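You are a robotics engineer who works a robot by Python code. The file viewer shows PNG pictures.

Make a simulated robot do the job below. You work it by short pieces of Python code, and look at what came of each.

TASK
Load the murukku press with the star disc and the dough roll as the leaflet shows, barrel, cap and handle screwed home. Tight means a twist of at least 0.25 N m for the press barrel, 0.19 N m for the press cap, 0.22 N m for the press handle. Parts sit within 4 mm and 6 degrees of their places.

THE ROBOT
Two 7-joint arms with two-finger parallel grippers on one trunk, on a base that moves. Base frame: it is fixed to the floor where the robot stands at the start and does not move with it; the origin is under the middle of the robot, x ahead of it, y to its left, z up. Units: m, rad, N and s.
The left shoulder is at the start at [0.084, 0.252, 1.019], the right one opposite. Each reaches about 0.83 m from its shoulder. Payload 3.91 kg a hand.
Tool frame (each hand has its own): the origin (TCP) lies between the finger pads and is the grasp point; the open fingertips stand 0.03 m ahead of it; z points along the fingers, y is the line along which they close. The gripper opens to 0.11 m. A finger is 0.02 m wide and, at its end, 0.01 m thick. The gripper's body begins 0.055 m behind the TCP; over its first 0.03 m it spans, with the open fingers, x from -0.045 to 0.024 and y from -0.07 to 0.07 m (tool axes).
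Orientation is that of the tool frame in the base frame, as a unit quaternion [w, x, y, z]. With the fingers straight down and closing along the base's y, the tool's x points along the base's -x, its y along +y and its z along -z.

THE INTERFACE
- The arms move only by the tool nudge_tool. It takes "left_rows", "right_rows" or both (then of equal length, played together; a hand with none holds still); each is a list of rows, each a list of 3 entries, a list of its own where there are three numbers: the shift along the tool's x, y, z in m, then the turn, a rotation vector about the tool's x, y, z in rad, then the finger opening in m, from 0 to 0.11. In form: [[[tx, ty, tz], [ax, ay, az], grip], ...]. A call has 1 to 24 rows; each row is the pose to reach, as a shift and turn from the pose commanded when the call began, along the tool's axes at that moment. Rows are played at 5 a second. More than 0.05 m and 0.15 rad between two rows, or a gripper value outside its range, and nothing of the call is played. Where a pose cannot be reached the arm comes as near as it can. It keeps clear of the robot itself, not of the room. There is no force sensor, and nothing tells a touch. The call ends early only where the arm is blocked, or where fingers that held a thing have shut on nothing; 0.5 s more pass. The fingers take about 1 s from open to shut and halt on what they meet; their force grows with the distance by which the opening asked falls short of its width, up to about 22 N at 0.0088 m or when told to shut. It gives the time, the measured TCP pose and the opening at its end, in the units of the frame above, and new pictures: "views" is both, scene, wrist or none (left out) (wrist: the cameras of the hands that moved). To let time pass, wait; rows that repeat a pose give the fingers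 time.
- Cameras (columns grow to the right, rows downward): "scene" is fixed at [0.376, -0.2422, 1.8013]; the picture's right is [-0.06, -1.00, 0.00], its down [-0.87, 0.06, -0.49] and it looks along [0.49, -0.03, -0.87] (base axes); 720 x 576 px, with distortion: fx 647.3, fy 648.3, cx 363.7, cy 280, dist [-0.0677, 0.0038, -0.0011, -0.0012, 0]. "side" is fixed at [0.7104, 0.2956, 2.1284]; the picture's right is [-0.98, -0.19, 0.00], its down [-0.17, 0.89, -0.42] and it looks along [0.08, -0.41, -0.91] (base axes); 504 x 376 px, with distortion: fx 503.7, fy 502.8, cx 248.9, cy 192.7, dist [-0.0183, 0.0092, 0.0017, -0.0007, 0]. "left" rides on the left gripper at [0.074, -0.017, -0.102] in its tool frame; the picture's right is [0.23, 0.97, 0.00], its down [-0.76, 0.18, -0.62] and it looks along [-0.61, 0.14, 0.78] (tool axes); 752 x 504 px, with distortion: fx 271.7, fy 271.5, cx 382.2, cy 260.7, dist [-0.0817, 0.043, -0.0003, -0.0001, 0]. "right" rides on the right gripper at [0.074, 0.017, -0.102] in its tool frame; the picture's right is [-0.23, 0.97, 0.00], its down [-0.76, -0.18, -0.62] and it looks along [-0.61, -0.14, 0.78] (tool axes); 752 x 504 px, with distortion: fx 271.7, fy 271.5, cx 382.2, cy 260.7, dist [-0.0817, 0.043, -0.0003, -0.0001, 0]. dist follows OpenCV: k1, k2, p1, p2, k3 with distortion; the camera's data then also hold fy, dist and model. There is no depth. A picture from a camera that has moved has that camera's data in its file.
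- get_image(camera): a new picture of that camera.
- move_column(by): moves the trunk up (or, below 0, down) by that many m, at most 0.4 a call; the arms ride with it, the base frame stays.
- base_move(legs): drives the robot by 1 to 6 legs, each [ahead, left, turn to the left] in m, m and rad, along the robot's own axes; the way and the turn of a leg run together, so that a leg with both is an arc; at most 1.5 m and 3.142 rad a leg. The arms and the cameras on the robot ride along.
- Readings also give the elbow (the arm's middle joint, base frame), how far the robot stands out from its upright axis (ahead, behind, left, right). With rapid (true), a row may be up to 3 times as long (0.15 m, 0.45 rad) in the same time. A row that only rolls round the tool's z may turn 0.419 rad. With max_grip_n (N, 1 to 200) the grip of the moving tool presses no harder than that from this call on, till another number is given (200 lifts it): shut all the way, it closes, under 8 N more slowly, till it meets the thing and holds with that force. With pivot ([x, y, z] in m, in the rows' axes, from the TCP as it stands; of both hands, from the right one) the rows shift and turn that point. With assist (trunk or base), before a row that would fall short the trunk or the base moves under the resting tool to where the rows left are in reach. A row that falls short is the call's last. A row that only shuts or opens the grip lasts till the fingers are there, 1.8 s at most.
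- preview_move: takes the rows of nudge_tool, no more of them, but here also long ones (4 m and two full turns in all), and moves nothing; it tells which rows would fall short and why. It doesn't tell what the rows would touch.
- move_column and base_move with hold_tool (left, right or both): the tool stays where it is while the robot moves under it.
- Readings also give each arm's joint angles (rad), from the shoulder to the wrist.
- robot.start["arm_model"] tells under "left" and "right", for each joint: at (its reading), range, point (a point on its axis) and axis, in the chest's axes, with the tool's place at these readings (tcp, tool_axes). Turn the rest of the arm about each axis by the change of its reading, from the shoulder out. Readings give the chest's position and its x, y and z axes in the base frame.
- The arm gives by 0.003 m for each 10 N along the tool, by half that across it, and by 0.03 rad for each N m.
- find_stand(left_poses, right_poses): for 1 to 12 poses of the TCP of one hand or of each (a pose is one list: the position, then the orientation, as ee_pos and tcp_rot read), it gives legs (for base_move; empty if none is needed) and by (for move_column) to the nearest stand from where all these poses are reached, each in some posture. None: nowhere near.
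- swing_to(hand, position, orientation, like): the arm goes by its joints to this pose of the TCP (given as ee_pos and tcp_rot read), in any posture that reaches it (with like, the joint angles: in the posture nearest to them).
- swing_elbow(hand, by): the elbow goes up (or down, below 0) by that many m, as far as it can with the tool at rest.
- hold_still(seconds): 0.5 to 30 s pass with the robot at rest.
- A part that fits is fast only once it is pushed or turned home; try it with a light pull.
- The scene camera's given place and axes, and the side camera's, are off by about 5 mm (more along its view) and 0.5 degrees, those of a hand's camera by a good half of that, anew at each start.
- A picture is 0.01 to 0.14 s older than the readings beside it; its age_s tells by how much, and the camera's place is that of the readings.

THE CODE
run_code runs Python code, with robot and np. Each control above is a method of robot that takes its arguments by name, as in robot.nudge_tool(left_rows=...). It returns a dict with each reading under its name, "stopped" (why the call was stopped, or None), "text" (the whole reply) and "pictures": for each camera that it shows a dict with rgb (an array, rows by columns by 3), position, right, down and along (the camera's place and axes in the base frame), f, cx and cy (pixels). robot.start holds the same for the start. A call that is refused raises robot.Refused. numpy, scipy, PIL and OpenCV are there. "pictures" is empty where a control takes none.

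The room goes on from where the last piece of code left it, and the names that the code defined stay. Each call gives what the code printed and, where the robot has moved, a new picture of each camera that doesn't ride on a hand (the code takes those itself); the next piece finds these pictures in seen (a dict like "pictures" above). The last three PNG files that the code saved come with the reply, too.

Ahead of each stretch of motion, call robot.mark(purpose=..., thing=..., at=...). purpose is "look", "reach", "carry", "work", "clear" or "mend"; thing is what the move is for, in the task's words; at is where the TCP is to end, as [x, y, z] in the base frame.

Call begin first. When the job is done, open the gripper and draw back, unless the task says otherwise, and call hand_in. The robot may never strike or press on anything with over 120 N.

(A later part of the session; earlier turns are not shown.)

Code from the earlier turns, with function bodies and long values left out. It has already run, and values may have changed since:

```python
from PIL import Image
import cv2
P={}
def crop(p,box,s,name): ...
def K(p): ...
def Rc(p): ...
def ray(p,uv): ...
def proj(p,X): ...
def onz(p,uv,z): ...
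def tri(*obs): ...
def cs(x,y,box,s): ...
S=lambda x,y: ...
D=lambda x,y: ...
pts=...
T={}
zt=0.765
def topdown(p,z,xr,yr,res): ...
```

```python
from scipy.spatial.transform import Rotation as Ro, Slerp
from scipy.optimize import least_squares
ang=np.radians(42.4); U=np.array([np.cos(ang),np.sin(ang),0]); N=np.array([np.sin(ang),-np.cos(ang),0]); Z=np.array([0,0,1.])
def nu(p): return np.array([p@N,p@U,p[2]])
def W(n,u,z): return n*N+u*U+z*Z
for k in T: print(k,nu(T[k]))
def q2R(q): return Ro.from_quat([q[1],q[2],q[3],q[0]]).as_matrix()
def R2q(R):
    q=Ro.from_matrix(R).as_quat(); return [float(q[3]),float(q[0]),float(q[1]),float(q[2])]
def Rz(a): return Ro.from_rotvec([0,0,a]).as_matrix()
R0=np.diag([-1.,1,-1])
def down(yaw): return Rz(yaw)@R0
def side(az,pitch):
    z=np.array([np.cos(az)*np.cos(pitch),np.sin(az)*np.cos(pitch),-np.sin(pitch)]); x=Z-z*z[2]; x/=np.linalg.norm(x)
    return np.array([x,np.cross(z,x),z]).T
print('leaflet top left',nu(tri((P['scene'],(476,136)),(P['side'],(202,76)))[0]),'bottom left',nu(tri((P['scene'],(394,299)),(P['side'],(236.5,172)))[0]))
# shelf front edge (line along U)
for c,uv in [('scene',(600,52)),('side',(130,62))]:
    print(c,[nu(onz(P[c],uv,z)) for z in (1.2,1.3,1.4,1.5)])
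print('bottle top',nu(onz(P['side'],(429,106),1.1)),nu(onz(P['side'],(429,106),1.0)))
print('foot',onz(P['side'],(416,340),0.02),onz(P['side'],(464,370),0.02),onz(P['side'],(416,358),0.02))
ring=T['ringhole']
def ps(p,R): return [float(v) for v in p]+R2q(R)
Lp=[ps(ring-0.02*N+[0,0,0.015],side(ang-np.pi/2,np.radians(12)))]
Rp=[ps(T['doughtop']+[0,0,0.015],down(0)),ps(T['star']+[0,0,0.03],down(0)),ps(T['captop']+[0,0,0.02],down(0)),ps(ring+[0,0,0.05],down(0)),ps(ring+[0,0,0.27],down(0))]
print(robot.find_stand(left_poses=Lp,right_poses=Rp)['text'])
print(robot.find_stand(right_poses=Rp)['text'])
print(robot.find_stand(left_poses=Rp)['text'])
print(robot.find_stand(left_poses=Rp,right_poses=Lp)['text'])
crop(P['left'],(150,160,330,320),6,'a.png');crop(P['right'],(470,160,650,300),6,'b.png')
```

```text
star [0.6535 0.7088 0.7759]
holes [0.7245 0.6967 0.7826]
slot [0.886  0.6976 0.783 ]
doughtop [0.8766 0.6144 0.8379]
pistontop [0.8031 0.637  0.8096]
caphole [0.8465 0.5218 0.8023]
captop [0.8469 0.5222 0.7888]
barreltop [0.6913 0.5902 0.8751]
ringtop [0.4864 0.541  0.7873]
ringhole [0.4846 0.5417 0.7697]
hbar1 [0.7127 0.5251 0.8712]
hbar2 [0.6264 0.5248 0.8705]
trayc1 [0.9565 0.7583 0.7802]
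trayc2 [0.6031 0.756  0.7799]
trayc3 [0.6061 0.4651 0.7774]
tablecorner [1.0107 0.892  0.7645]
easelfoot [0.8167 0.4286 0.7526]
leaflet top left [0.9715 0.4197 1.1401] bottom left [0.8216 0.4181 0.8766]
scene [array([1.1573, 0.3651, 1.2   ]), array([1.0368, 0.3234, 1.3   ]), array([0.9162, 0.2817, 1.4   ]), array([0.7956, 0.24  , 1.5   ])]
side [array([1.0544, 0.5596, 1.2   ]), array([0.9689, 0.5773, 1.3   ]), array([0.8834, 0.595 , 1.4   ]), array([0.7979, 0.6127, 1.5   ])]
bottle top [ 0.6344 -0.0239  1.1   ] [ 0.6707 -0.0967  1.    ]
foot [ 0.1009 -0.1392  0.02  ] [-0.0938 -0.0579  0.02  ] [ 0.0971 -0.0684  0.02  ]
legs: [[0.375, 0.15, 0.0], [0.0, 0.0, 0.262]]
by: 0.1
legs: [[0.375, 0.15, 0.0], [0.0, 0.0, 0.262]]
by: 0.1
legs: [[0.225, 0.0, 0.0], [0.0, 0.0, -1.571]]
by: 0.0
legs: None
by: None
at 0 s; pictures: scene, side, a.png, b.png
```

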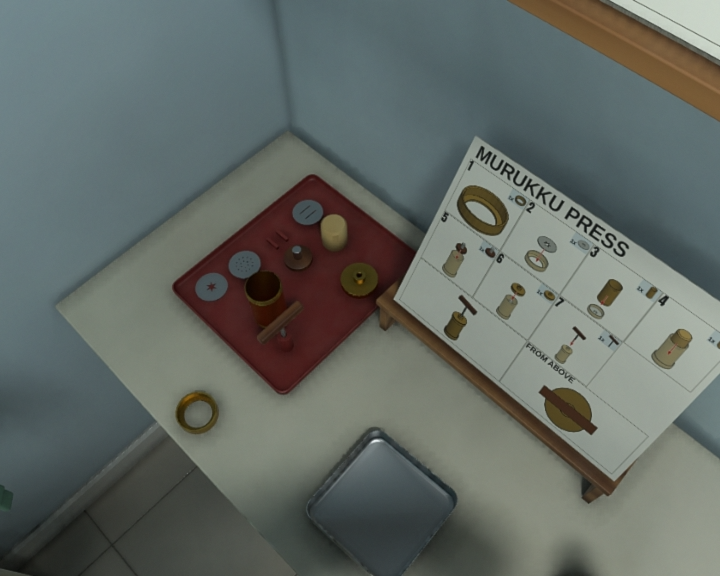

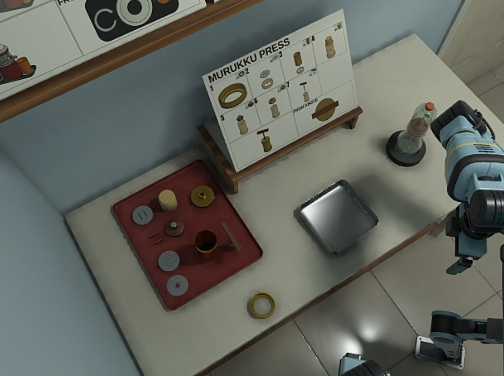

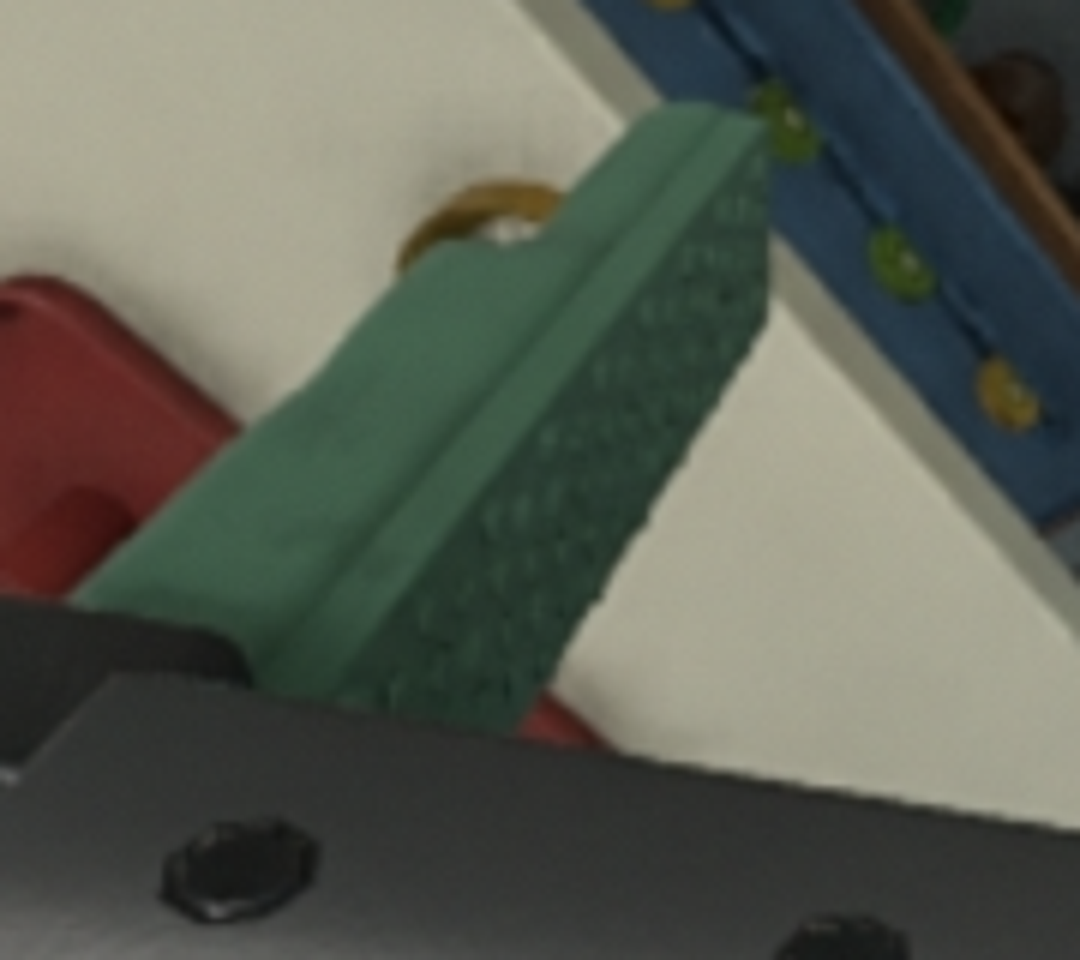

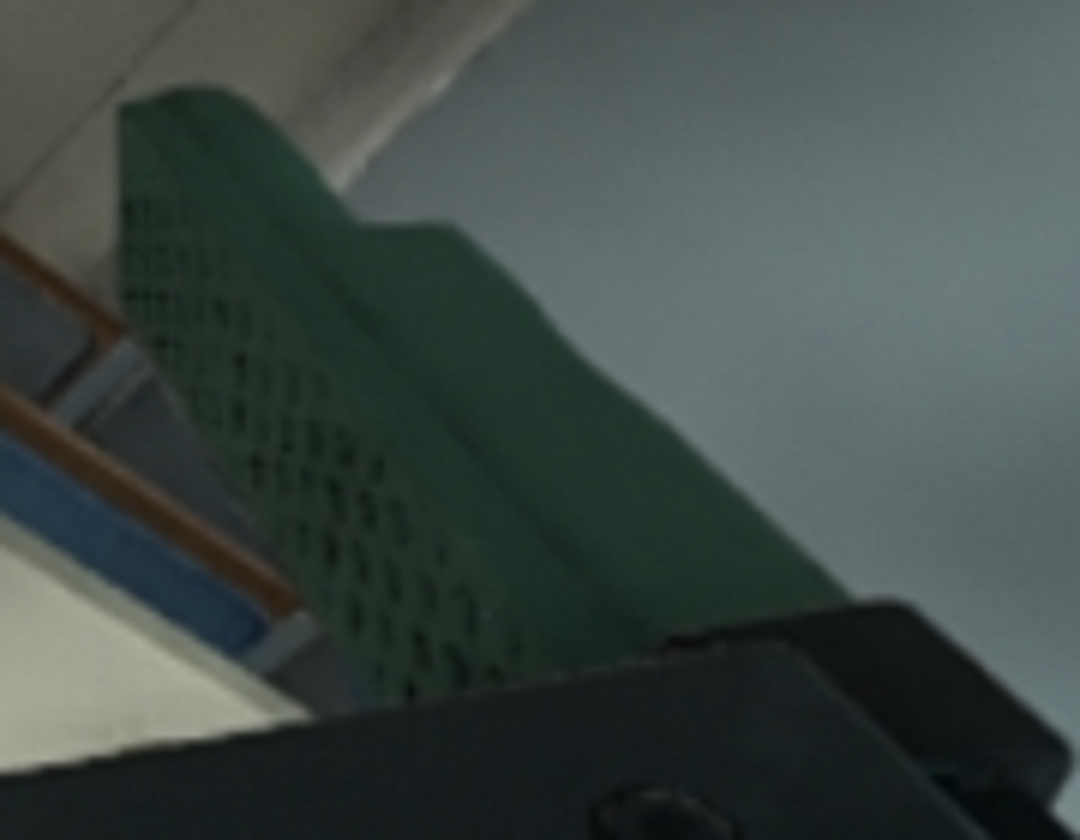

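```python
AM=robot.start['arm_model']
def rot(a,t):
    a=np.asarray(a,float);a=a/np.linalg.norm(a);Kx=np.array([[0,-a[2],a[1]],[a[2],0,-a[0]],[-a[1],a[0],0]]);return np.eye(3)+np.sin(t)*Kx+(1-np.cos(t))*Kx@Kx
MD={h:{k:np.array(v,float) for k,v in AM[h].items()} for h in AM}
def fk(h,q,ch,jac=False):
    m=MD[h];R=ch[1].copy();t=ch[0].copy();pts=[];ax=[]
    for i in range(7):
        p=m['point'][i];pts.append(R@p+t);ax.append(R@m['axis'][i])
        Ri=rot(m['axis'][i],q[i]-m['at'][i]);t=t+R@(p-Ri@p);R=R@Ri
    p=R@m['tcp']+t;Rt=R@m['tool_axes'].T;pts=np.array(pts);ax=np.array(ax)
    if jac: return p,Rt,pts,np.vstack([np.cross(ax,p-pts).T,ax.T])
    return p,Rt,pts
def chest(r): return np.array(r['chest position'],float),np.array(r['chest axes'],float).T
ch0=chest(robot.start)
for h in AM: print(fk(h,robot.start[h+'_joint angles'],ch0))
def ik(h,p,R,ch,q0,it=60):
    q=np.array(q0,float);lo,hi=MD[h]['range'].T
    for _ in range(it):
        pp,RR,pts,J=fk(h,q,ch,True);e=np.r_[p-pp,0.3*Ro.from_matrix(R@RR.T).as_rotvec()];J[3:]*=0.3
        if np.linalg.norm(e)<2e-4: break
        dq=J.T@np.linalg.solve(J@J.T+1e-4*np.eye(6),e)
        act=((q<=lo)&(dq<0))|((q>=hi)&(dq>0))
        if act.any(): J[:,act]=0;dq=J.T@np.linalg.solve(J@J.T+1e-4*np.eye(6),e)
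        q=np.clip(q+dq*min(1,0.4/max(1e-9,abs(dq).max())),lo,hi)
    return q,np.linalg.norm(e),pts
rng=np.random.default_rng(0)
def allik(h,p,R,ch,n=25):
    lo,hi=MD[h]['range'].T;out=[]
    for i in range(n):
        q,e,pts=ik(h,p,R,ch,rng.uniform(lo,hi),40)
        if e<1e-3: out.append((min((q-lo)[:6].min(),(hi-q)[:6].min()),q,nu(pts[3])))
    return sorted(out,key=lambda a:-a[0])
def chg(x,y,hd,by,bow,cx=0.0675): return np.array([x,y,0])+Rz(hd)@np.array([cx,0,1.0306+by]),Rz(hd)@rot([0,1,0],bow)
ch=chg(0.385,0.13,0.1,0.12,0.35,0.06)
for nme,p in [('dough',T['doughtop']+[0,0,.015]),('star',T['star']+[0,0,.03]),('ring',ring+[0,0,.05]),('barrel',ring+[0,0,.11]),('top',ring+[0,0,.27])]:
    s=allik('right',p,down(0),ch);print(nme,len(s))
    for a in s[:2]: print('   ',a)
s=allik('left',ring-0.02*N+[0,0,0.015],side(ang-np.pi/2,np.radians(12)),ch)
for a in s[:12]: print(a)
```

```text
(array([0.5414, 0.209 , 1.0884]), array([[-1.    , -0.0008,  0.0001],
       [-0.0008,  1.    ,  0.0008],
       [-0.0001,  0.0008, -1.    ]]), array([[0.0839, 0.1819, 1.0192],
       [0.0839, 0.2519, 1.0192],
       [0.1607, 0.3067, 1.052 ],
       [0.3526, 0.4099, 1.1398],
       [0.427 , 0.3594, 1.1895],
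       [0.5414, 0.2088, 1.2784],
       [0.5414, 0.2089, 1.2234]]))
(array([ 0.3343, -0.1475,  1.0865]), array([[-1.    ,  0.0001,  0.0004],
       [ 0.    ,  1.    , -0.0018],
       [-0.0004, -0.0019, -1.    ]]), array([[ 0.0839, -0.1821,  1.0192],
       [ 0.0839, -0.2521,  1.0192],
       [ 0.1618, -0.3082,  1.0465],
       [ 0.3523, -0.4179,  1.1295],
       [ 0.3633, -0.334 ,  1.1879],
       [ 0.3343, -0.1471,  1.2766],
       [ 0.3343, -0.1473,  1.2216]]))
dough 14
    (np.float64(0.6510328117874615), array([ 1.7876,  0.8304, -1.6675,  1.0945,  1.5801, -1.3561,  0.3676]), array([0.7394, 0.3457, 1.1081]))
    (np.float64(0.38164210442558577), array([ 1.4333,  0.7654, -0.9658,  1.0947, -1.9918,  1.6255, -2.8301]), array([0.7239, 0.3462, 1.0384]))
star 8
    (np.float64(0.6436053658638479), array([ 1.6535,  0.597 , -1.6147,  1.5   ,  1.3604, -1.3635,  1.03  ]), array([0.711 , 0.4134, 1.0653]))
    (np.float64(0.3344680961139872), array([ 2.0418,  0.4724, -2.2312,  1.4998,  1.749 , -0.9805,  1.0366]), array([0.7007, 0.4532, 1.1625]))
ring 9
    (np.float64(0.14770126356845337), array([ 2.1404,  0.5376, -2.3376,  2.3656, -1.9323,  0.9867, -1.1784]), array([0.7104, 0.4301, 1.1881]))
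    (np.float64(0.14761191311343103), array([ 2.1484,  0.5316, -2.3466,  2.3657,  1.2099, -0.9771,  1.9671]), array([0.7093, 0.4314, 1.1904]))
barrel 11
    (np.float64(0.07195373435355501), array([ 2.0196,  0.7214, -1.9727,  2.4413, -1.7843,  1.2987, -1.3073]), array([0.7325, 0.3808, 1.1585]))
    (np.float64(0.07161473645462912), array([ 1.8027,  0.7694, -1.7472,  2.4417, -1.8242,  1.4709, -1.3491]), array([0.735 , 0.3654, 1.1079]))
top 11
    (np.float64(0.08369395295438364), array([ 2.3071,  0.7793, -1.6266,  2.4296,  1.9143, -1.5067,  1.7316]), array([0.7263, 0.3498, 1.2393]))
    (np.float64(0.08337341715211322), array([-0.4211,  2.4485,  1.0838,  2.4299,  2.039 , -1.1957,  1.5956]), array([0.6866, 0.3306, 1.3297]))
(np.float64(0.5971060050220194), array([ 0.308 ,  0.1957, -1.1351,  1.9041, -0.5177, -0.41  , -2.5715]), array([-0.0227,  0.6073,  0.8117]))
(np.float64(0.524337269491124), array([ 0.1752,  0.1229, -0.9954,  1.9039, -0.2435, -0.3489, -2.977 ]), array([-0.0292,  0.5615,  0.8126]))
(np.float64(0.5228254213632235), array([ 0.1729,  0.1214, -0.9929,  1.9039, -0.2374, -0.3482, -2.9855]), array([-0.0292,  0.5606,  0.8127]))
(np.float64(0.443545381019133), array([ 0.5009,  0.2611, -1.3366,  1.9039,  2.4188,  0.536 ,  0.9529]), array([-0.0041,  0.6653,  0.8195]))
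(np.float64(0.4391464718526779), array([ 0.0598,  0.0377, -0.8728,  1.904 ,  0.0913, -0.3371,  2.8468]), array([-0.0291,  0.5177,  0.8187]))
(np.float64(0.16211303836843705), array([ 1.517 , -0.0827, -2.4035,  1.904 , -0.6186, -1.3542, -1.0809]), array([0.2227, 0.7936, 0.9936]))
(np.float64(0.09013978255886146), array([-0.034 , -0.0494, -0.7721,  1.9039, -2.7722,  0.3688, -0.6842]), array([-0.0237,  0.4798,  0.8284]))
(np.float64(0.07363496994341512), array([-0.0279, -0.0433, -0.7786,  1.9039, -2.7887,  0.3656, -0.6602]), array([-0.0242,  0.4822,  0.8277]))
(np.float64(0.06180423093393267), array([-0.2564, -0.3396, -0.5252,  1.9038, -2.3755,  0.5916, -1.406 ]), array([0.0165, 0.3869, 0.8752]))
(np.float64(0.024262810918277644), array([-0.0104, -0.0259, -0.7974,  1.9039, -2.8381,  0.357 , -0.5893]), array([-0.0256,  0.4894,  0.8255]))
(np.float64(0.010651129921289026), array([ 1.6543, -0.2566, -2.555 ,  1.9042, -0.4978, -1.4799, -0.8781]), array([0.2683, 0.7662, 1.0359]))
(np.float64(0.0), array([-0.2929, -0.4014, -0.4827,  1.9038, -2.3483,  0.6449, -1.499 ]), array([0.0281, 0.3727, 0.887 ]))
at 0 s; pictures: none, as the robot has not moved
```

```python
robot.mark(purpose='reach',thing='star disc',at=[0.964,-0.005,0.80])
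r=robot.move_column(by=0.15);print(r['text'])
```

```text
time_s: 2.3
left_ee_pos: [0.5417, 0.21, 1.237]
left_tcp_rot: [-0.002, -0.001, 1.0, 0.001]
left_finger_gap: 0.1101
left_joint angles: [2.396, 0.515, -1.419, 1.251, -1.319, 2.012, -2.32]
left_elbow: [0.3361, 0.3897, 1.2912]
right_ee_pos: [0.3352, -0.1464, 1.2367]
right_tcp_rot: [0.001, 0.0, 1.0, 0.001]
right_finger_gap: 0.1102
right_joint angles: [2.351, 0.604, -1.103, 2.005, -0.962, 2.007, -1.527]
right_elbow: [0.3206, -0.4178, 1.2799]
trunk travel left (down, up): [-0.429, 0.085]
robot x, y, heading: [-0.0011, 0.0044, -0.002]
stands out: [0.596, 0.28, 0.463, 0.493]
chest position: [0.0382, -0.0007, 1.1732]
chest axes: [[0.914, 0.0, -0.4057], [0.0, 1.0, 0.0001], [0.4057, -0.0001, 0.914]]
at 2 s; pictures: scene, side
```

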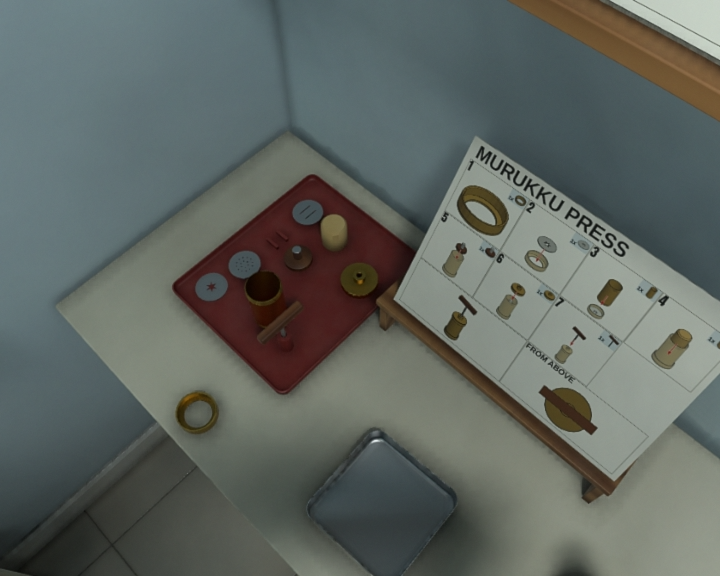

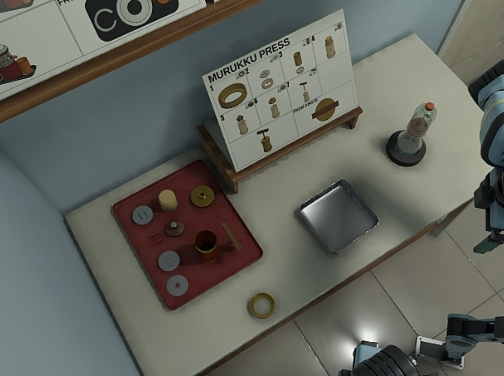

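```python
last=r; ch1=chest(r)
q=np.array(r['right_joint angles'])
for e in [0.2,0.5,0.7,0.9,1.1,2.0,2.2,2.3,2.4,2.5]:
    q[3]=e;pts=fk('right',q,ch1)[2];print(e,round(np.linalg.norm(pts[5]-pts[1]),3),end='; ')
print()
def chat(x,y,hd): return np.array([x,y,0])+Rz(hd)@ch1[0],Rz(hd)@ch1[1]
keys={'dough':T['doughtop']+[0,0,.01],'cap':T['captop']+[0,0,.015],'star':T['star']+[0,0,.03],'piston':T['pistontop']+[0,0,.015],'barrel':ring+[0,0,.11],'top':ring+[0,0,.22]}
for hd in [-0.15,0,0.15,0.3]:
  for n in [0.14,0.17,0.2]:
    for u in [0.27,0.30,0.33,0.36]:
        b=W(n,u,0);ch=chat(b[0],b[1],hd);sh=ch[0]+ch[1]@[0.02,-0.252,0];sl=ch[0]+ch[1]@[0.02,0.252,0]
        d=np.array([np.linalg.norm(p+[0,0,.19]-sh) for p in keys.values()])
        wl=ring-0.21*N+[0,0,.05]
        if d.max()<0.605 and d.min()>0.27: print(hd,n,u,b[:2],d,'Lwrist rel',Rz(-hd)@(wl-b),round(np.linalg.norm(wl-sl),3),'knee n',round((b+Rz(hd)@[0.17,-0.2,0])@N,3))
```

```text
0.2 0.643; 0.5 0.635; 0.7 0.622; 0.9 0.602; 1.1 0.577; 2.0 0.397; 2.2 0.345; 2.3 0.317; 2.4 0.289; 2.5 0.26; 
0.15 0.17 0.36 [0.3805 0.1172] [0.5947 0.5334 0.5319 0.5599 0.3004 0.2853] Lwrist rel [0.2091 0.0142 0.8197] 0.446 knee n 0.431
0.15 0.2 0.33 [0.3786 0.0748] [0.5903 0.5249 0.5448 0.5604 0.3228 0.3087] Lwrist rel [0.2174 0.0558 0.8197] 0.428 knee n 0.461
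0.15 0.2 0.36 [0.4007 0.0951] [0.5716 0.5092 0.519  0.5393 0.2946 0.2791] Lwrist rel [0.1924 0.0391 0.8197] 0.428 knee n 0.461
0.3 0.17 0.3 [0.3362 0.0768] [0.5998 0.5357 0.5462 0.5676 0.3191 0.3049] Lwrist rel [0.2632 0.0083 0.8197] 0.47 knee n 0.423
0.3 0.17 0.33 [0.3583 0.097 ] [0.5817 0.5207 0.5209 0.5473 0.2913 0.2756] Lwrist rel [ 0.236  -0.0044  0.8197] 0.466 knee n 0.423
0.3 0.2 0.27 [0.3342 0.0344] [0.5972 0.5292 0.5606 0.5699 0.3433 0.3301] Lwrist rel [0.2776 0.0483 0.8197] 0.458 knee n 0.453
0.3 0.2 0.3 [0.3564 0.0546] [0.5775 0.5123 0.5342 0.548  0.3147 0.3003] Lwrist rel [0.2504 0.0355 0.8197] 0.451 knee n 0.453
0.3 0.2 0.33 [0.3786 0.0748] [0.5587 0.4966 0.5083 0.5269 0.2864 0.2705] Lwrist rel [0.2233 0.0227 0.8197] 0.446 knee n 0.453
at 2 s; pictures: none, as the robot has not moved
```

```python
b=W(0.18,0.305,0);hd=0.26
def rel(p,R): return Rz(-hd)@(p-b),Rz(-hd)@R
azN=ang-np.pi/2
RL=side(azN,np.radians(8))
Lh=ring-0.02*N+[0,0,0.012]; Lpre=ring-0.11*N+[0,0,0.06]
Lp=[ps(*rel(Lh,RL)),ps(*rel(Lpre,RL))]
Rp=[ps(*rel(p,down(-0.5))) for p in keys.values()]
print(robot.find_stand(left_poses=Lp,right_poses=Rp)['text'])
pp,RR=rel(Lpre,RL);print(pp,nu(pp))
s=allik('left',pp,RR,ch1,60)
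for a in s:
    if a[1][5]<0 and abs(a[1][4])<1.7: print(a[0].round(2),a[1],fk('left',a[1],ch1)[2][3])
```

```text
legs: [[0.075, -0.075, 0.0]]
by: 0.0
[ 0.2998 -0.0633  0.8297] [0.2489 0.1787 0.8297]
0.43 [ 0.4287  0.4729 -1.0599  2.08    0.0724 -0.2345 -2.9776] [0.0745 0.3796 0.8571]
0.43 [ 0.8688  0.5781 -1.5513  2.08   -0.8961 -0.4408 -1.7403] [0.1856 0.408  0.8998]
0.43 [ 0.3607  0.4354 -0.9821  2.08    0.3385 -0.2504  2.9911] [0.0553 0.3691 0.8524]
0.43 [ 0.3609  0.4356 -0.9824  2.08    0.3376 -0.2503  2.9922] [0.0554 0.3691 0.8524]
0.43 [ 0.1636  0.2776 -0.7496  2.08    0.8531 -0.405   2.311 ] [-0.0042  0.3229  0.8444]
0.43 [ 0.8124  0.5757 -1.4889  2.08   -0.8489 -0.402  -1.8203] [0.1723 0.4074 0.8933]
0.43 [ 0.1245  0.235  -0.7016  2.0801  0.907  -0.4522  2.2175] [-0.0165  0.31    0.8443]
0.43 [ 0.636   0.5485 -1.293   2.0801 -0.5925 -0.2931 -2.1806] [0.1292 0.4002 0.8749]
0.43 [ 0.7814  0.5732 -1.4545  2.0801 -0.8175 -0.3813 -1.8698] [0.1649 0.4068 0.8899]
0.43 [ 0.3624  0.4367 -0.9842  2.0802  0.3316 -0.2497  2.9994] [0.0558 0.3694 0.8525]
0.43 [ 0.3624  0.4368 -0.9842  2.0802  0.3314 -0.2497  2.9995] [0.0558 0.3695 0.8525]
0.43 [ 0.4842  0.4989 -1.1229  2.0804 -0.1446 -0.2368 -2.7234] [0.0897 0.3868 0.8615]
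0.12 [ 1.6531  0.2294 -2.446   2.0801 -0.9609 -1.1625 -1.0357] [0.3591 0.3083 1.0352]
0.08 [-0.1664 -0.3206 -0.2789  2.0801  0.9988 -1.0201  1.6409] [-0.0922  0.1386  0.8879]
0.08 [ 1.6876  0.1872 -2.4893  2.0801 -0.945  -1.2097 -0.9995] [0.3649 0.2954 1.0444]
0.04 [ 1.7182  0.1464 -2.5284  2.0803 -0.9287 -1.2535 -0.9654] [0.3696 0.2828 1.0528]
0.02 [-0.1849 -0.386  -0.24    2.0801  0.9845 -1.0808  1.5951] [-0.0928  0.1194  0.8968]
0.0 [-0.1886 -0.3996 -0.2319  2.0804  0.9812 -1.0931  1.586 ] [-0.0927  0.1155  0.8987]
0.0 [-0.189  -0.4014 -0.2309  2.0801  0.9808 -1.0949  1.5844] [-0.0927  0.1149  0.899 ]
0.0 [-0.189  -0.4014 -0.2308  2.0802  0.9808 -1.0949  1.5845] [-0.0927  0.1149  0.899 ]
at 2 s; pictures: scene, side
```

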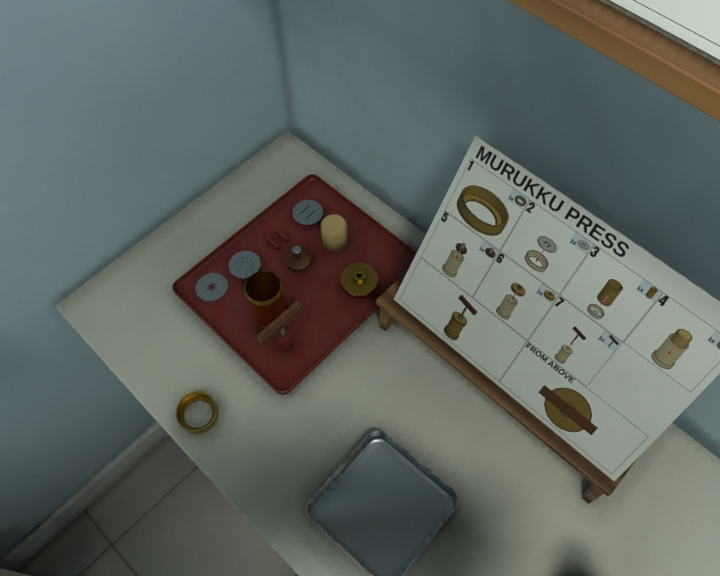

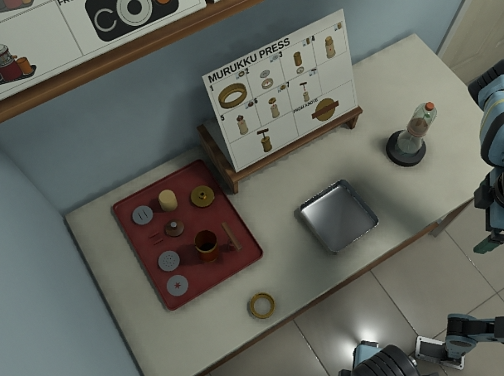

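```python
for p in Lp: print('L',robot.find_stand(left_poses=[p])['text'].replace('\n',' '))
for k,p in zip(keys,Rp): print(k,robot.find_stand(right_poses=[p])['text'].replace('\n',' '))
def pose(r,h): return np.array(r[h+'_ee_pos'],float),q2R(r[h+'_tcp_rot'])
def row(c,p,R,g): return [[float(v) for v in c[1].T@(p-c[0])],[float(v) for v in Ro.from_matrix(c[1].T@R).as_rotvec()],float(g)]
c=pose(last,'right')
for k,p in keys.items():
    print(k,robot.preview_move(right_rows=[row(c,*rel(p,down(-0.0)),0.11)])['text'])
c=pose(last,'left')
print(robot.preview_move(left_rows=[row(c,*rel(Lpre,RL),0.11),row(c,*rel(Lh,RL),0.11)]))
```

```text
L legs: [] by: 0.0
L legs: [] by: 0.0
dough legs: [[0.075, -0.075, 0.0]] by: 0.0
cap legs: [] by: -0.1
star legs: [] by: -0.1
piston legs: [[0.075, 0.0, 0.0]] by: 0.0
barrel legs: [] by: 0.0
top legs: [] by: 0.0
dough every row is in reach
cap every row is in reach
star every row is in reach
piston every row is in reach
barrel every row is in reach
top every row is in reach
{'stopped': None, 'text': 'every row is in reach', 'every row is in reach': '', 'pictures': {}}
at 2 s; pictures: scene, side
```

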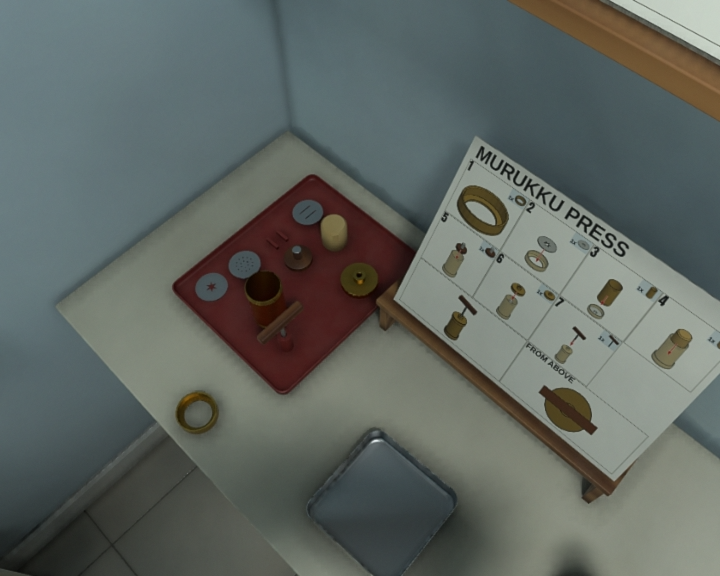

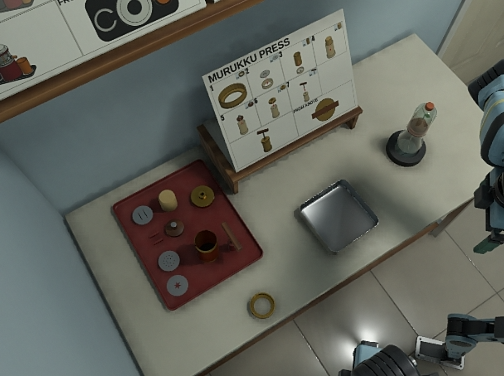

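```python
qa=np.array(last['left_joint angles']);qb=np.array([0.70,0.56,-1.36,2.08,-0.70,-0.33,-2.03])
path=np.array([nu(fk('left',qa+(qb-qa)*t,ch1)[0]) for t in np.linspace(0,1,9)]);print(path)
assert all((p[0]<0.36) or (p[2]>0.95) for p in path)
robot.mark(purpose='reach',thing='press ring',at=[float(v) for v in Lpre])
pp,RR=rel(Lpre,RL)
r=robot.swing_to(hand='left',position=[float(v) for v in pp],orientation=R2q(RR),like=[float(v) for v in qb]);print(r['text']);last=r
```

```text
[[0.2118 0.541  1.2366]
 [0.2674 0.5039 1.1343]
 [0.3025 0.4457 1.0478]
 [0.3202 0.3786 0.9831]
 [0.3249 0.3147 0.9397]
 [0.3202 0.2626 0.9111]
 [0.3075 0.2254 0.8879]
 [0.2853 0.2    0.8622]
 [0.25   0.1796 0.8306]]
time_s: 6.7
left_ee_pos: [0.3004, -0.0616, 0.8309]
left_tcp_rot: [0.339, 0.645, -0.391, 0.562]
left_finger_gap: 0.1101
left_joint angles: [0.698, 0.559, -1.372, 2.065, -0.747, -0.326, -1.986]
left_elbow: [0.1449, 0.4052, 0.8868]
right_ee_pos: [0.3347, -0.1465, 1.2374]
right_tcp_rot: [0.001, 0.0, 1.0, 0.001]
right_finger_gap: 0.1102
right_joint angles: [2.339, 0.607, -1.108, 2.011, -0.969, 2.002, -1.531]
right_elbow: [0.3193, -0.4164, 1.2828]
trunk travel left (down, up): [-0.429, 0.085]
robot x, y, heading: [-0.0012, 0.0044, -0.002]
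stands out: [0.405, 0.28, 0.47, 0.494]
chest position: [0.0375, 0.0006, 1.177]
chest axes: [[0.9173, 0.0, -0.3983], [0.0, 1.0, 0.0], [0.3983, 0.0, 0.9173]]
at 7 s; pictures: scene, side
```

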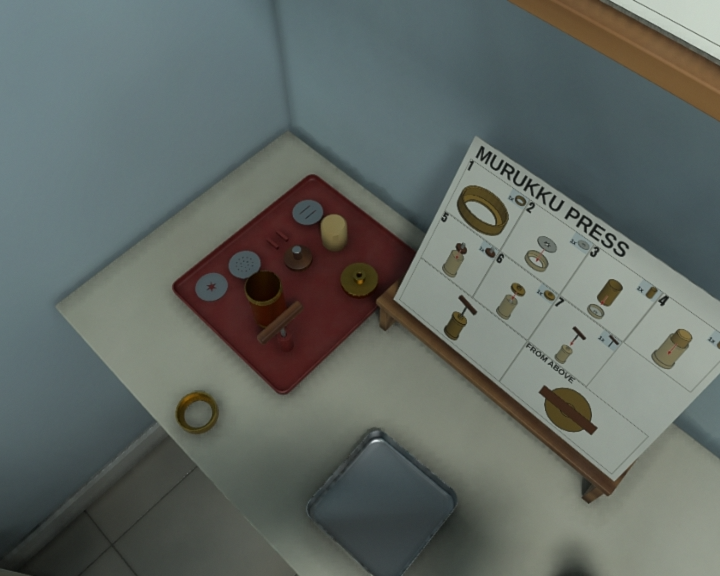

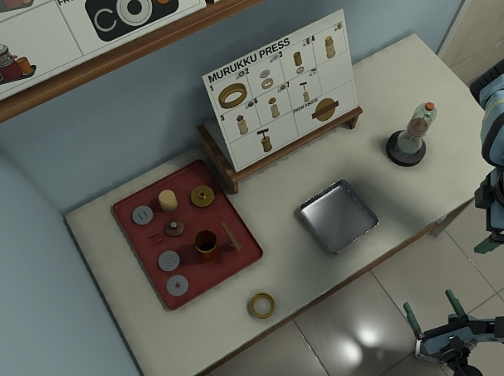

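```python
d=Rz(-hd/2)@b/np.sinc(hd/2/np.pi)
r=robot.base_move(legs=[[float(d[0]),float(d[1]),hd]]);print(r['text']);last=r
LOG=[]
def snap(tag,cams=('left','right')):
    o={}
    for c in cams:
        o[c]=robot.get_image(camera=c)['pictures'][c]
    o['r']=last;V[tag]=o;return o
V={}
o=snap('stand',('left','right','scene','side'))
crop(o['left'],(0,0,752,504),1.6,'a.png');crop(o['right'],(0,0,752,504),1.6,'b.png')
```

```text
time_s: 9.3
left_ee_pos: [0.6477, 0.0888, 0.8297]
left_tcp_rot: [0.264, 0.69, -0.305, 0.601]
left_finger_gap: 0.1101
left_joint angles: [0.698, 0.559, -1.372, 2.065, -0.749, -0.326, -1.986]
left_elbow: [0.377, 0.5022, 0.8855]
right_ee_pos: [0.7035, 0.0174, 1.2357]
right_tcp_rot: [0.001, -0.131, 0.991, 0.0]
right_finger_gap: 0.1102
right_joint angles: [2.339, 0.607, -1.108, 2.011, -0.969, 2.002, -1.531]
right_elbow: [0.7606, -0.2534, 1.2806]
trunk travel left (down, up): [-0.43, 0.085]
robot x, y, heading: [0.3404, 0.073, 0.26]
stands out: [0.405, 0.28, 0.47, 0.494]
chest position: [0.379, 0.0827, 1.1768]
chest axes: [[0.8862, 0.2362, -0.3986], [-0.2576, 0.9663, 0.0], [0.3851, 0.1027, 0.9171]]
at 9 s; pictures: scene, side, a.png, b.png
```

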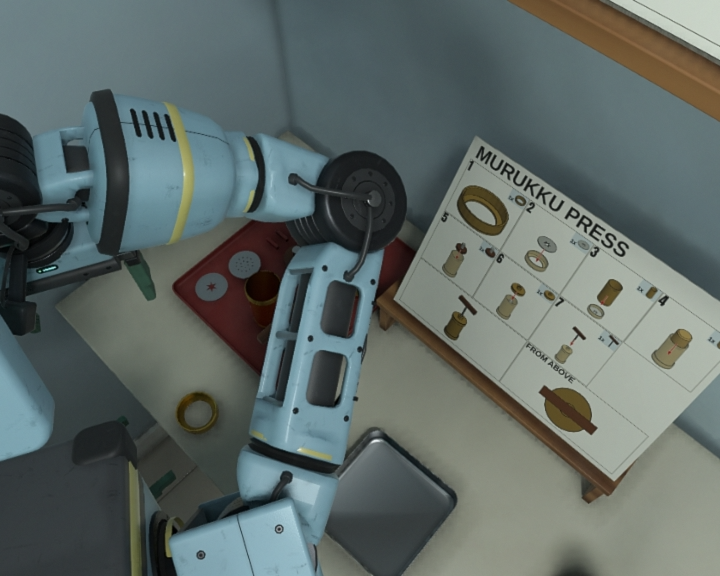

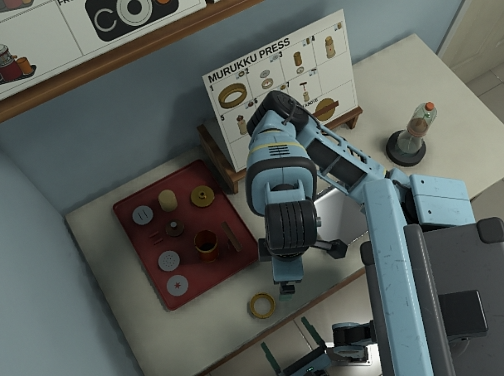

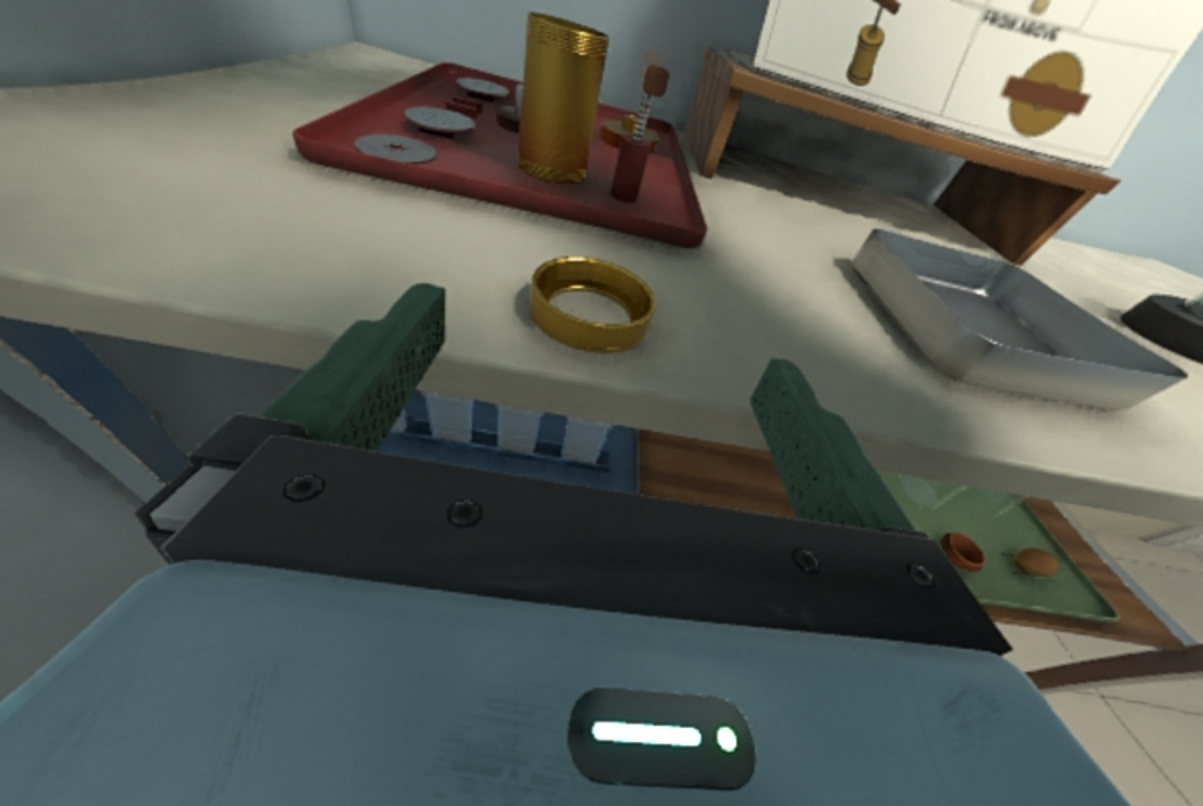

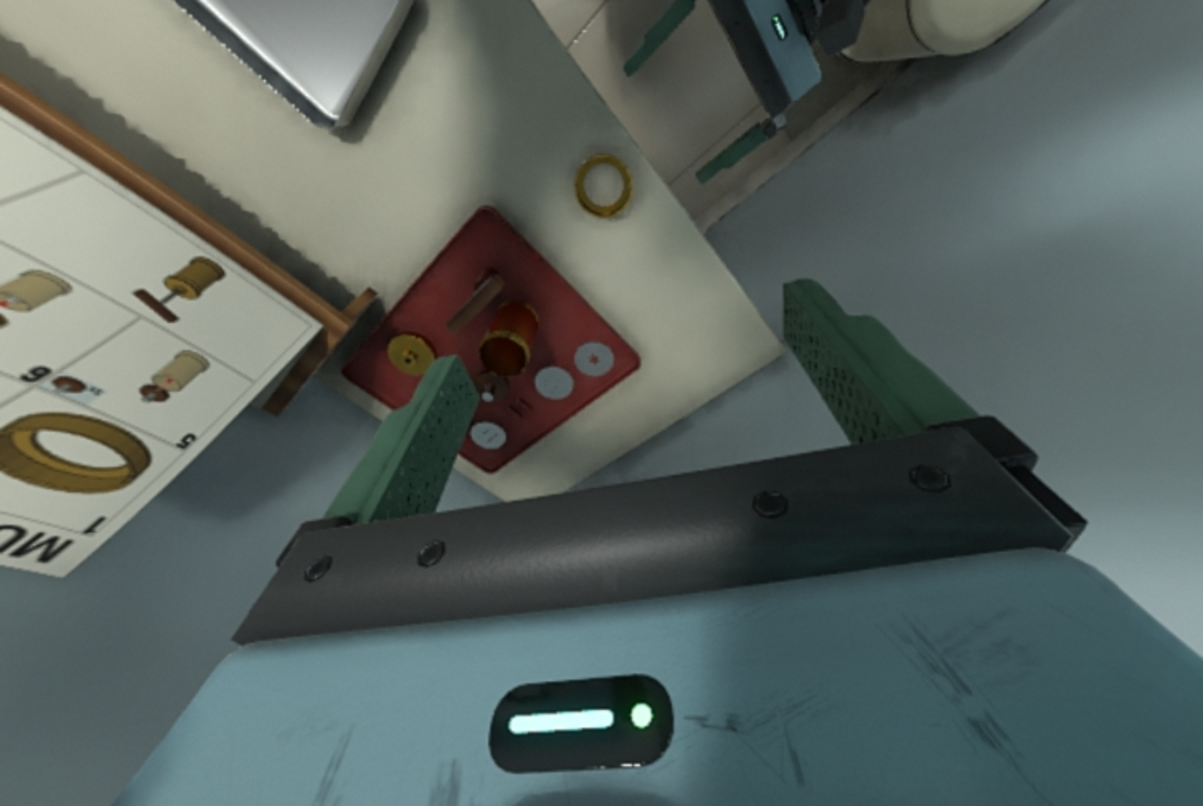

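```python
from PIL import ImageDraw
def nomR(h):
    s=1 if h=='left' else -1
    r=np.array([0.2276*s,0.97376,0]);r/=np.linalg.norm(r);a=np.array([-0.6060,0.1416*s,0.7828]);a-=r*(a@r);a/=np.linalg.norm(a);return np.array([r,np.cross(a,r),a])
for h in ['left','right']:
    for p,rr in [(P[h],robot.start),(V['stand'][h],last)]:
        t,R=pose(rr,h);print(h,R.T@(p['position']-t),Ro.from_matrix((Rc(p)@R).T@nomR(h)).as_rotvec())
def toolcam(h,p,cal=np.zeros(6)):
    R=nomR(h)@Ro.from_rotvec(cal[3:]).as_matrix().T
    return dict(p,position=CP[h]+cal[:3],right=R[0],down=R[1],along=R[2])
CP={'left':np.array([0.0736,-0.0172,-0.1019]),'right':np.array([0.0736,0.0172,-0.1019])}
def view(p,box,s,name=None,curves=(),pts=(),gain=1.0,gamma=1.0,grid=0):
    a=np.clip(255*(np.asarray(p['rgb'])/255.*gain)**gamma,0,255).astype(np.uint8)
    im=Image.fromarray(a).crop(box);im=im.resize((int(im.width*s),int(im.height*s)),Image.BICUBIC);d=ImageDraw.Draw(im)
    f=lambda uv:(uv-np.array(box[:2])+.5)*s-.5
    cols=['red','cyan','yellow','magenta','lime','blue','white']
    for i,cv in enumerate(curves):
        for x,y in f(proj(p,cv)): d.ellipse([x-1,y-1,x+1,y+1],fill=cols[i%7])
    if len(pts):
        for x,y in f(proj(p,pts)): d.line([x-6,y,x+6,y],fill='red');d.line([x,y-6,x,y+6],fill='red')
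    if name: im.save(name)
    return im
def cat(ims,name,vert=False):
    w=max(i.width for i in ims) if vert else sum(i.width for i in ims);h=sum(i.height for i in ims) if vert else max(i.height for i in ims)
    o=Image.new('RGB',(w,h));k=0
    for i in ims: o.paste(i,(0,k) if vert else (k,0));k+=i.height if vert else i.width
    if name: o.save(name)
    return o
def tips(g): return np.array([[x,y,0.03] for y in (-g/2,g/2) for x in (0.01,-0.01)])
for h in ['left','right']: print(h,proj(toolcam(h,V['stand'][h]),tips(0.11)))
pl=toolcam('left',V['stand']['left']);pr=toolcam('right',V['stand']['right'])
cat([view(pl,(245,165,305,225),10,pts=tips(.11),gamma=.7),view(pl,(450,210,510,270),10,pts=tips(.11),gamma=.7)],'a.png')
cat([view(pr,(260,210,320,270),10,pts=tips(.11),gamma=.7),view(pr,(465,165,525,225),10,pts=tips(.11),gamma=.7)],'b.png')
view(V['stand']['left'],(170,0,460,230),4.5,'c.png',gamma=.8)
```

```text
left [ 0.0735 -0.0166 -0.1022] [ 0.0005  0.0002 -0.0002]
left [ 0.074  -0.0174 -0.1034] [ 0.0001 -0.0026  0.0001]
right [ 0.0707  0.0174 -0.1035] [ 0.0035  0.0001 -0.0002]
right [ 0.0734  0.0161 -0.1042] [-0.0013 -0.0006  0.0014]
left [[281.7192 181.7082]
 [281.3465 215.3955]
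 [480.833  224.0705]
 [466.428  251.6702]]
right [[283.544  224.0651]
 [297.9561 251.6691]
 [482.653  181.7203]
 [483.0289 215.4024]]
at 9 s; pictures: a.png, b.png, c.png
```

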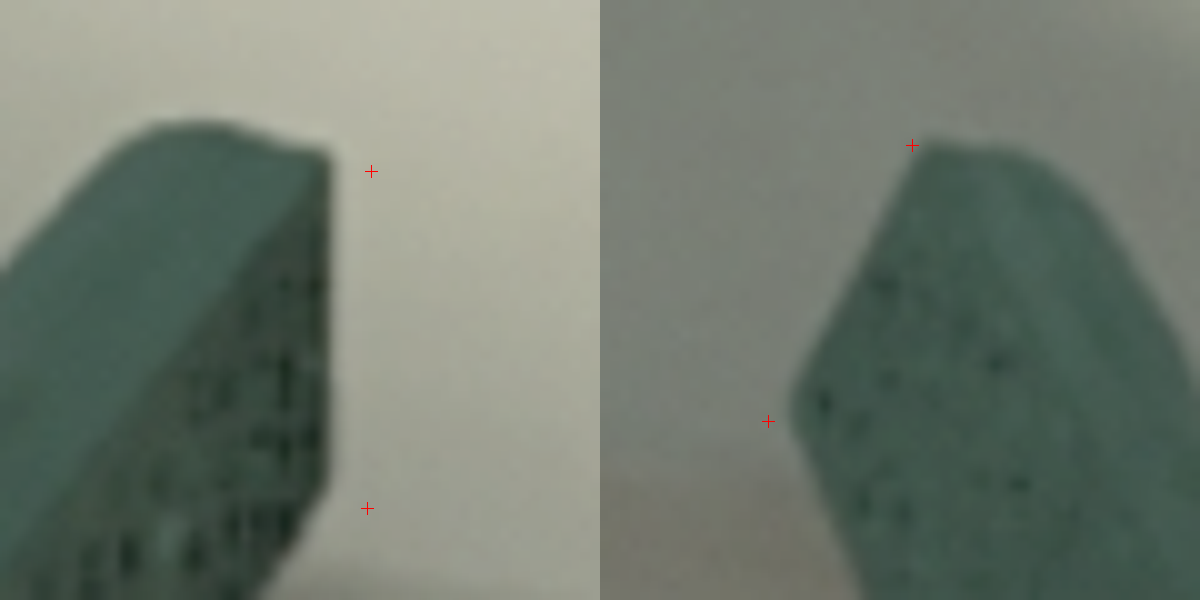

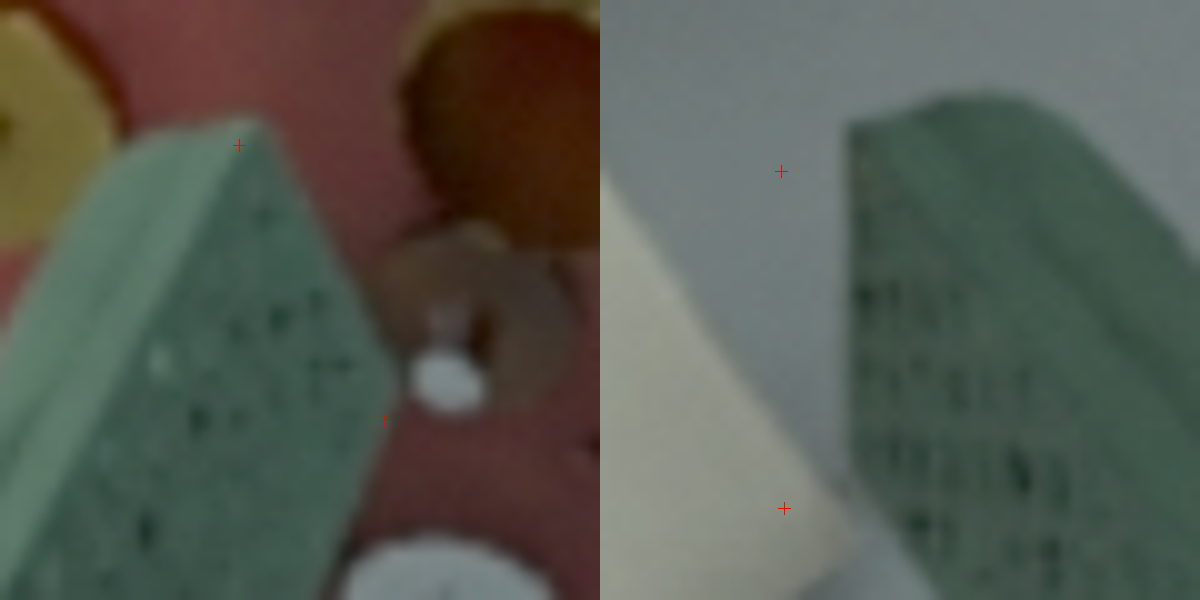

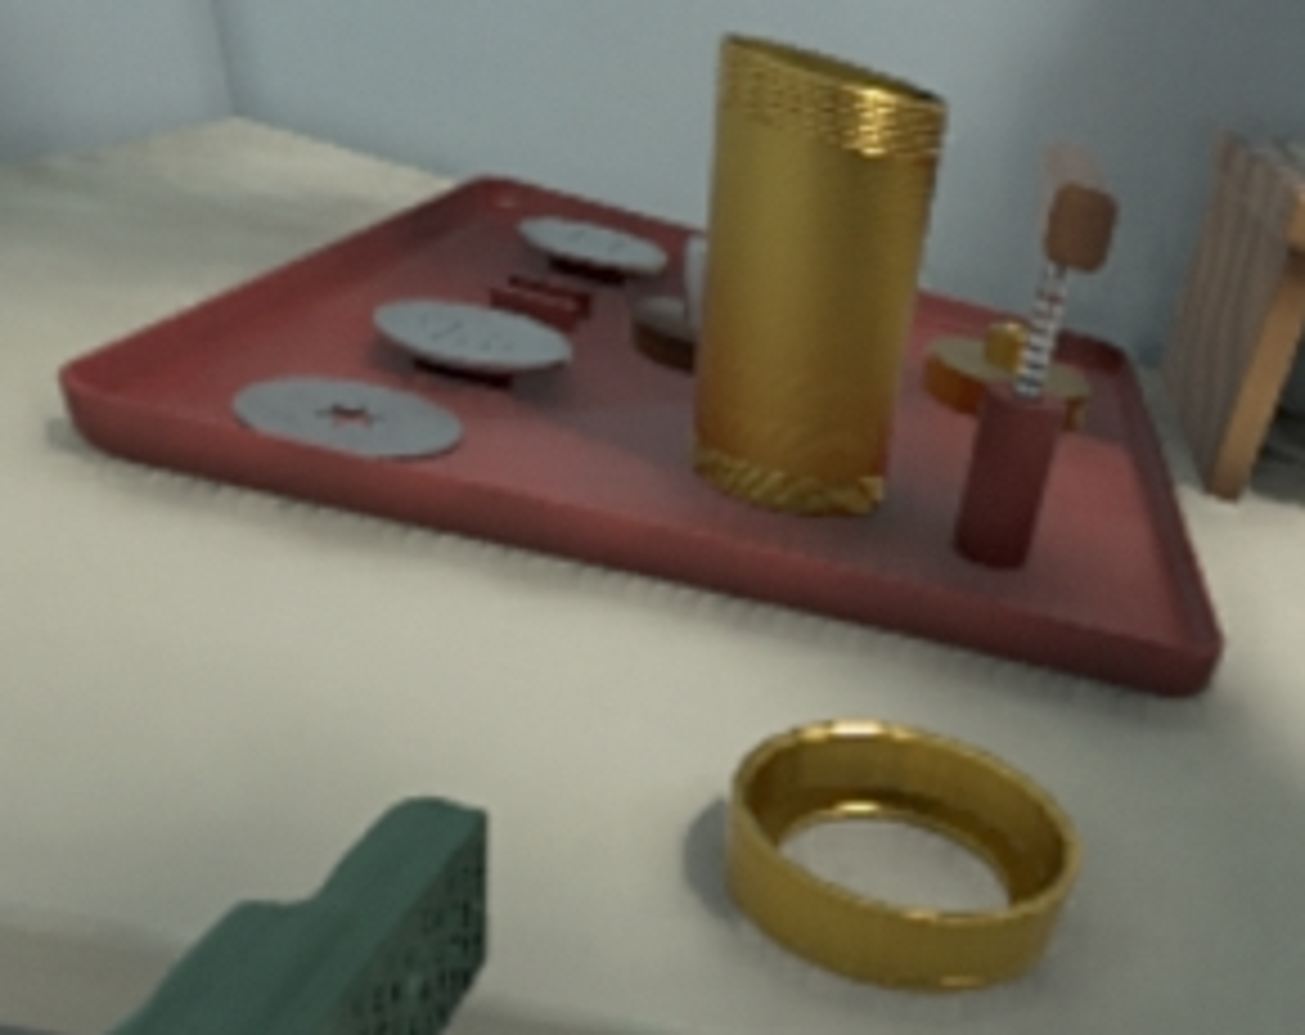

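```python
CMD={h:list(pose(last,h))+[0.11] for h in ['left','right']}
def plan(h,wps,g=None,v=0.04,w=0.12,n=None,ease=True,gs=(0,1)):
    # wps: list of (p,R); corners are rounded by a short moving average
    ps_=[CMD[h][0]]+[np.array(a[0],float) for a in wps];Rs=[CMD[h][1]]+[a[1] for a in wps]
    L=[max(np.linalg.norm(ps_[i+1]-ps_[i])/v,Ro.from_matrix(Rs[i].T@Rs[i+1]).magnitude()/w,1e-6) for i in range(len(wps))]
    s=np.r_[0,np.cumsum(L)];tot=s[-1]
    if n is None: n=max(1,int(np.ceil(tot+(1.5 if ease and tot>1.5 else 0))))
    sp=np.ones(n)
    if ease and n>=4: sp[0]=.6;sp[-1]=.35;sp[-2]=.75
    ts=np.minimum(np.cumsum(sp)/sp.sum()*tot,tot);sl=Slerp(s,Ro.from_matrix(Rs));g0=CMD[h][2];g=g0 if g is None else g;out=[]
    A=np.array(ps_)
    for i,t in enumerate(ts):
        hw=min(0.6,t,tot-t);tt=np.linspace(t-hw,t+hw,7)
        p=np.array([np.interp(tt,s,A[:,k]).mean() for k in range(3)])
        f=np.clip(((i+1)/n-gs[0])/max(1e-6,gs[1]-gs[0]),0,1)
        out.append((p,sl(t).as_matrix(),g if f>0 else g0))
    return out
def show(r,hs=('left','right')):
    for h in hs:
        p,R=pose(r,h);print(h,'pos',p,'err mm',((p-CMD[h][0])*1e3).round(1),'rot err',Ro.from_matrix(R@CMD[h][1].T).as_rotvec().round(3),'gap',r[h+'_finger_gap'],'q',r[h+'_joint angles'],'elbow',nu(np.array(r[h+'_elbow'])).round(2))
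    print('t',r['time_s'],'stopped',r['stopped'],'chest',r['chest position'])
    known=set(robot.start.keys());ex=[k for k in r if k not in known]
    if ex: print({k:r[k] for k in ex})
def play(preview=False,**kw):
    global last
    paths={h:kw.pop(h) for h in ['left','right'] if h in kw}
    n=max(len(p) for p in paths.values())
    for h in paths: paths[h]=paths[h]+[paths[h][-1]]*(n-len(paths[h]))
    rows={h+'_rows':[row(CMD[h],*a) for a in paths[h]] for h in paths}
    pv=robot.preview_move(**rows)['text']
    if preview or 'every row is in reach' not in pv: print('PREVIEW',n,pv);
    if preview: return
    assert 'every row is in reach' in pv
    r=robot.nudge_tool(**rows,**kw);last=r
    for h in paths: CMD[h]=list(paths[h][-1])
    LOG.append((r,{h:list(CMD[h]) for h in CMD}));show(r)
    assert not r['stopped'],r['text']
    return r
def mark(purpose,thing,at): robot.mark(purpose=purpose,thing=thing,at=[float(v) for v in at])
def snap(tag,cams=('left','right')):
    o={c:robot.get_image(camera=c)['pictures'][c] for c in cams};o['r']=last;o['cmd']={h:list(CMD[h]) for h in CMD};V[tag]=o;return o
V['stand']['cmd']={h:list(CMD[h]) for h in CMD}
mark('reach','star disc',T['star']+[0,0,0.028])
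play(right=plan('right',[(T['star']+[-0.03,0.003,0.20],down(-0.02)),(T['star']+[0,0,0.11],down(-0.045))],g=0.07))
o=snap('star1');view(o['right'],(0,0,752,400),1.8,'a.png',gamma=.8);view(o['left'],(100,0,500,250),3,'b.png',gamma=.8)
```

```text
left pos [0.6477 0.0887 0.83  ] err mm [ 0.  -0.1  0.3] rot err [ 0.001 -0.001  0.001] gap 0.1101 q [0.698, 0.559, -1.372, 2.063, -0.749, -0.325, -1.984] elbow [-0.11  0.62  0.88]
right pos [ 0.9655 -0.005   0.8868] err mm [ 1.5 -0.3  0.9] rot err [-0.004 -0.002 -0.003] gap 0.0701 q [1.888, 0.613, -1.709, 1.356, -1.604, 1.372, -2.08] elbow [0.71 0.41 1.14]
t 12.4 stopped None chest [0.3787, 0.0826, 1.1772]
{"right joints allow a turn about the tool's z of": [5.061, -0.873]}
at 12 s; pictures: scene, side, a.png, b.png
```

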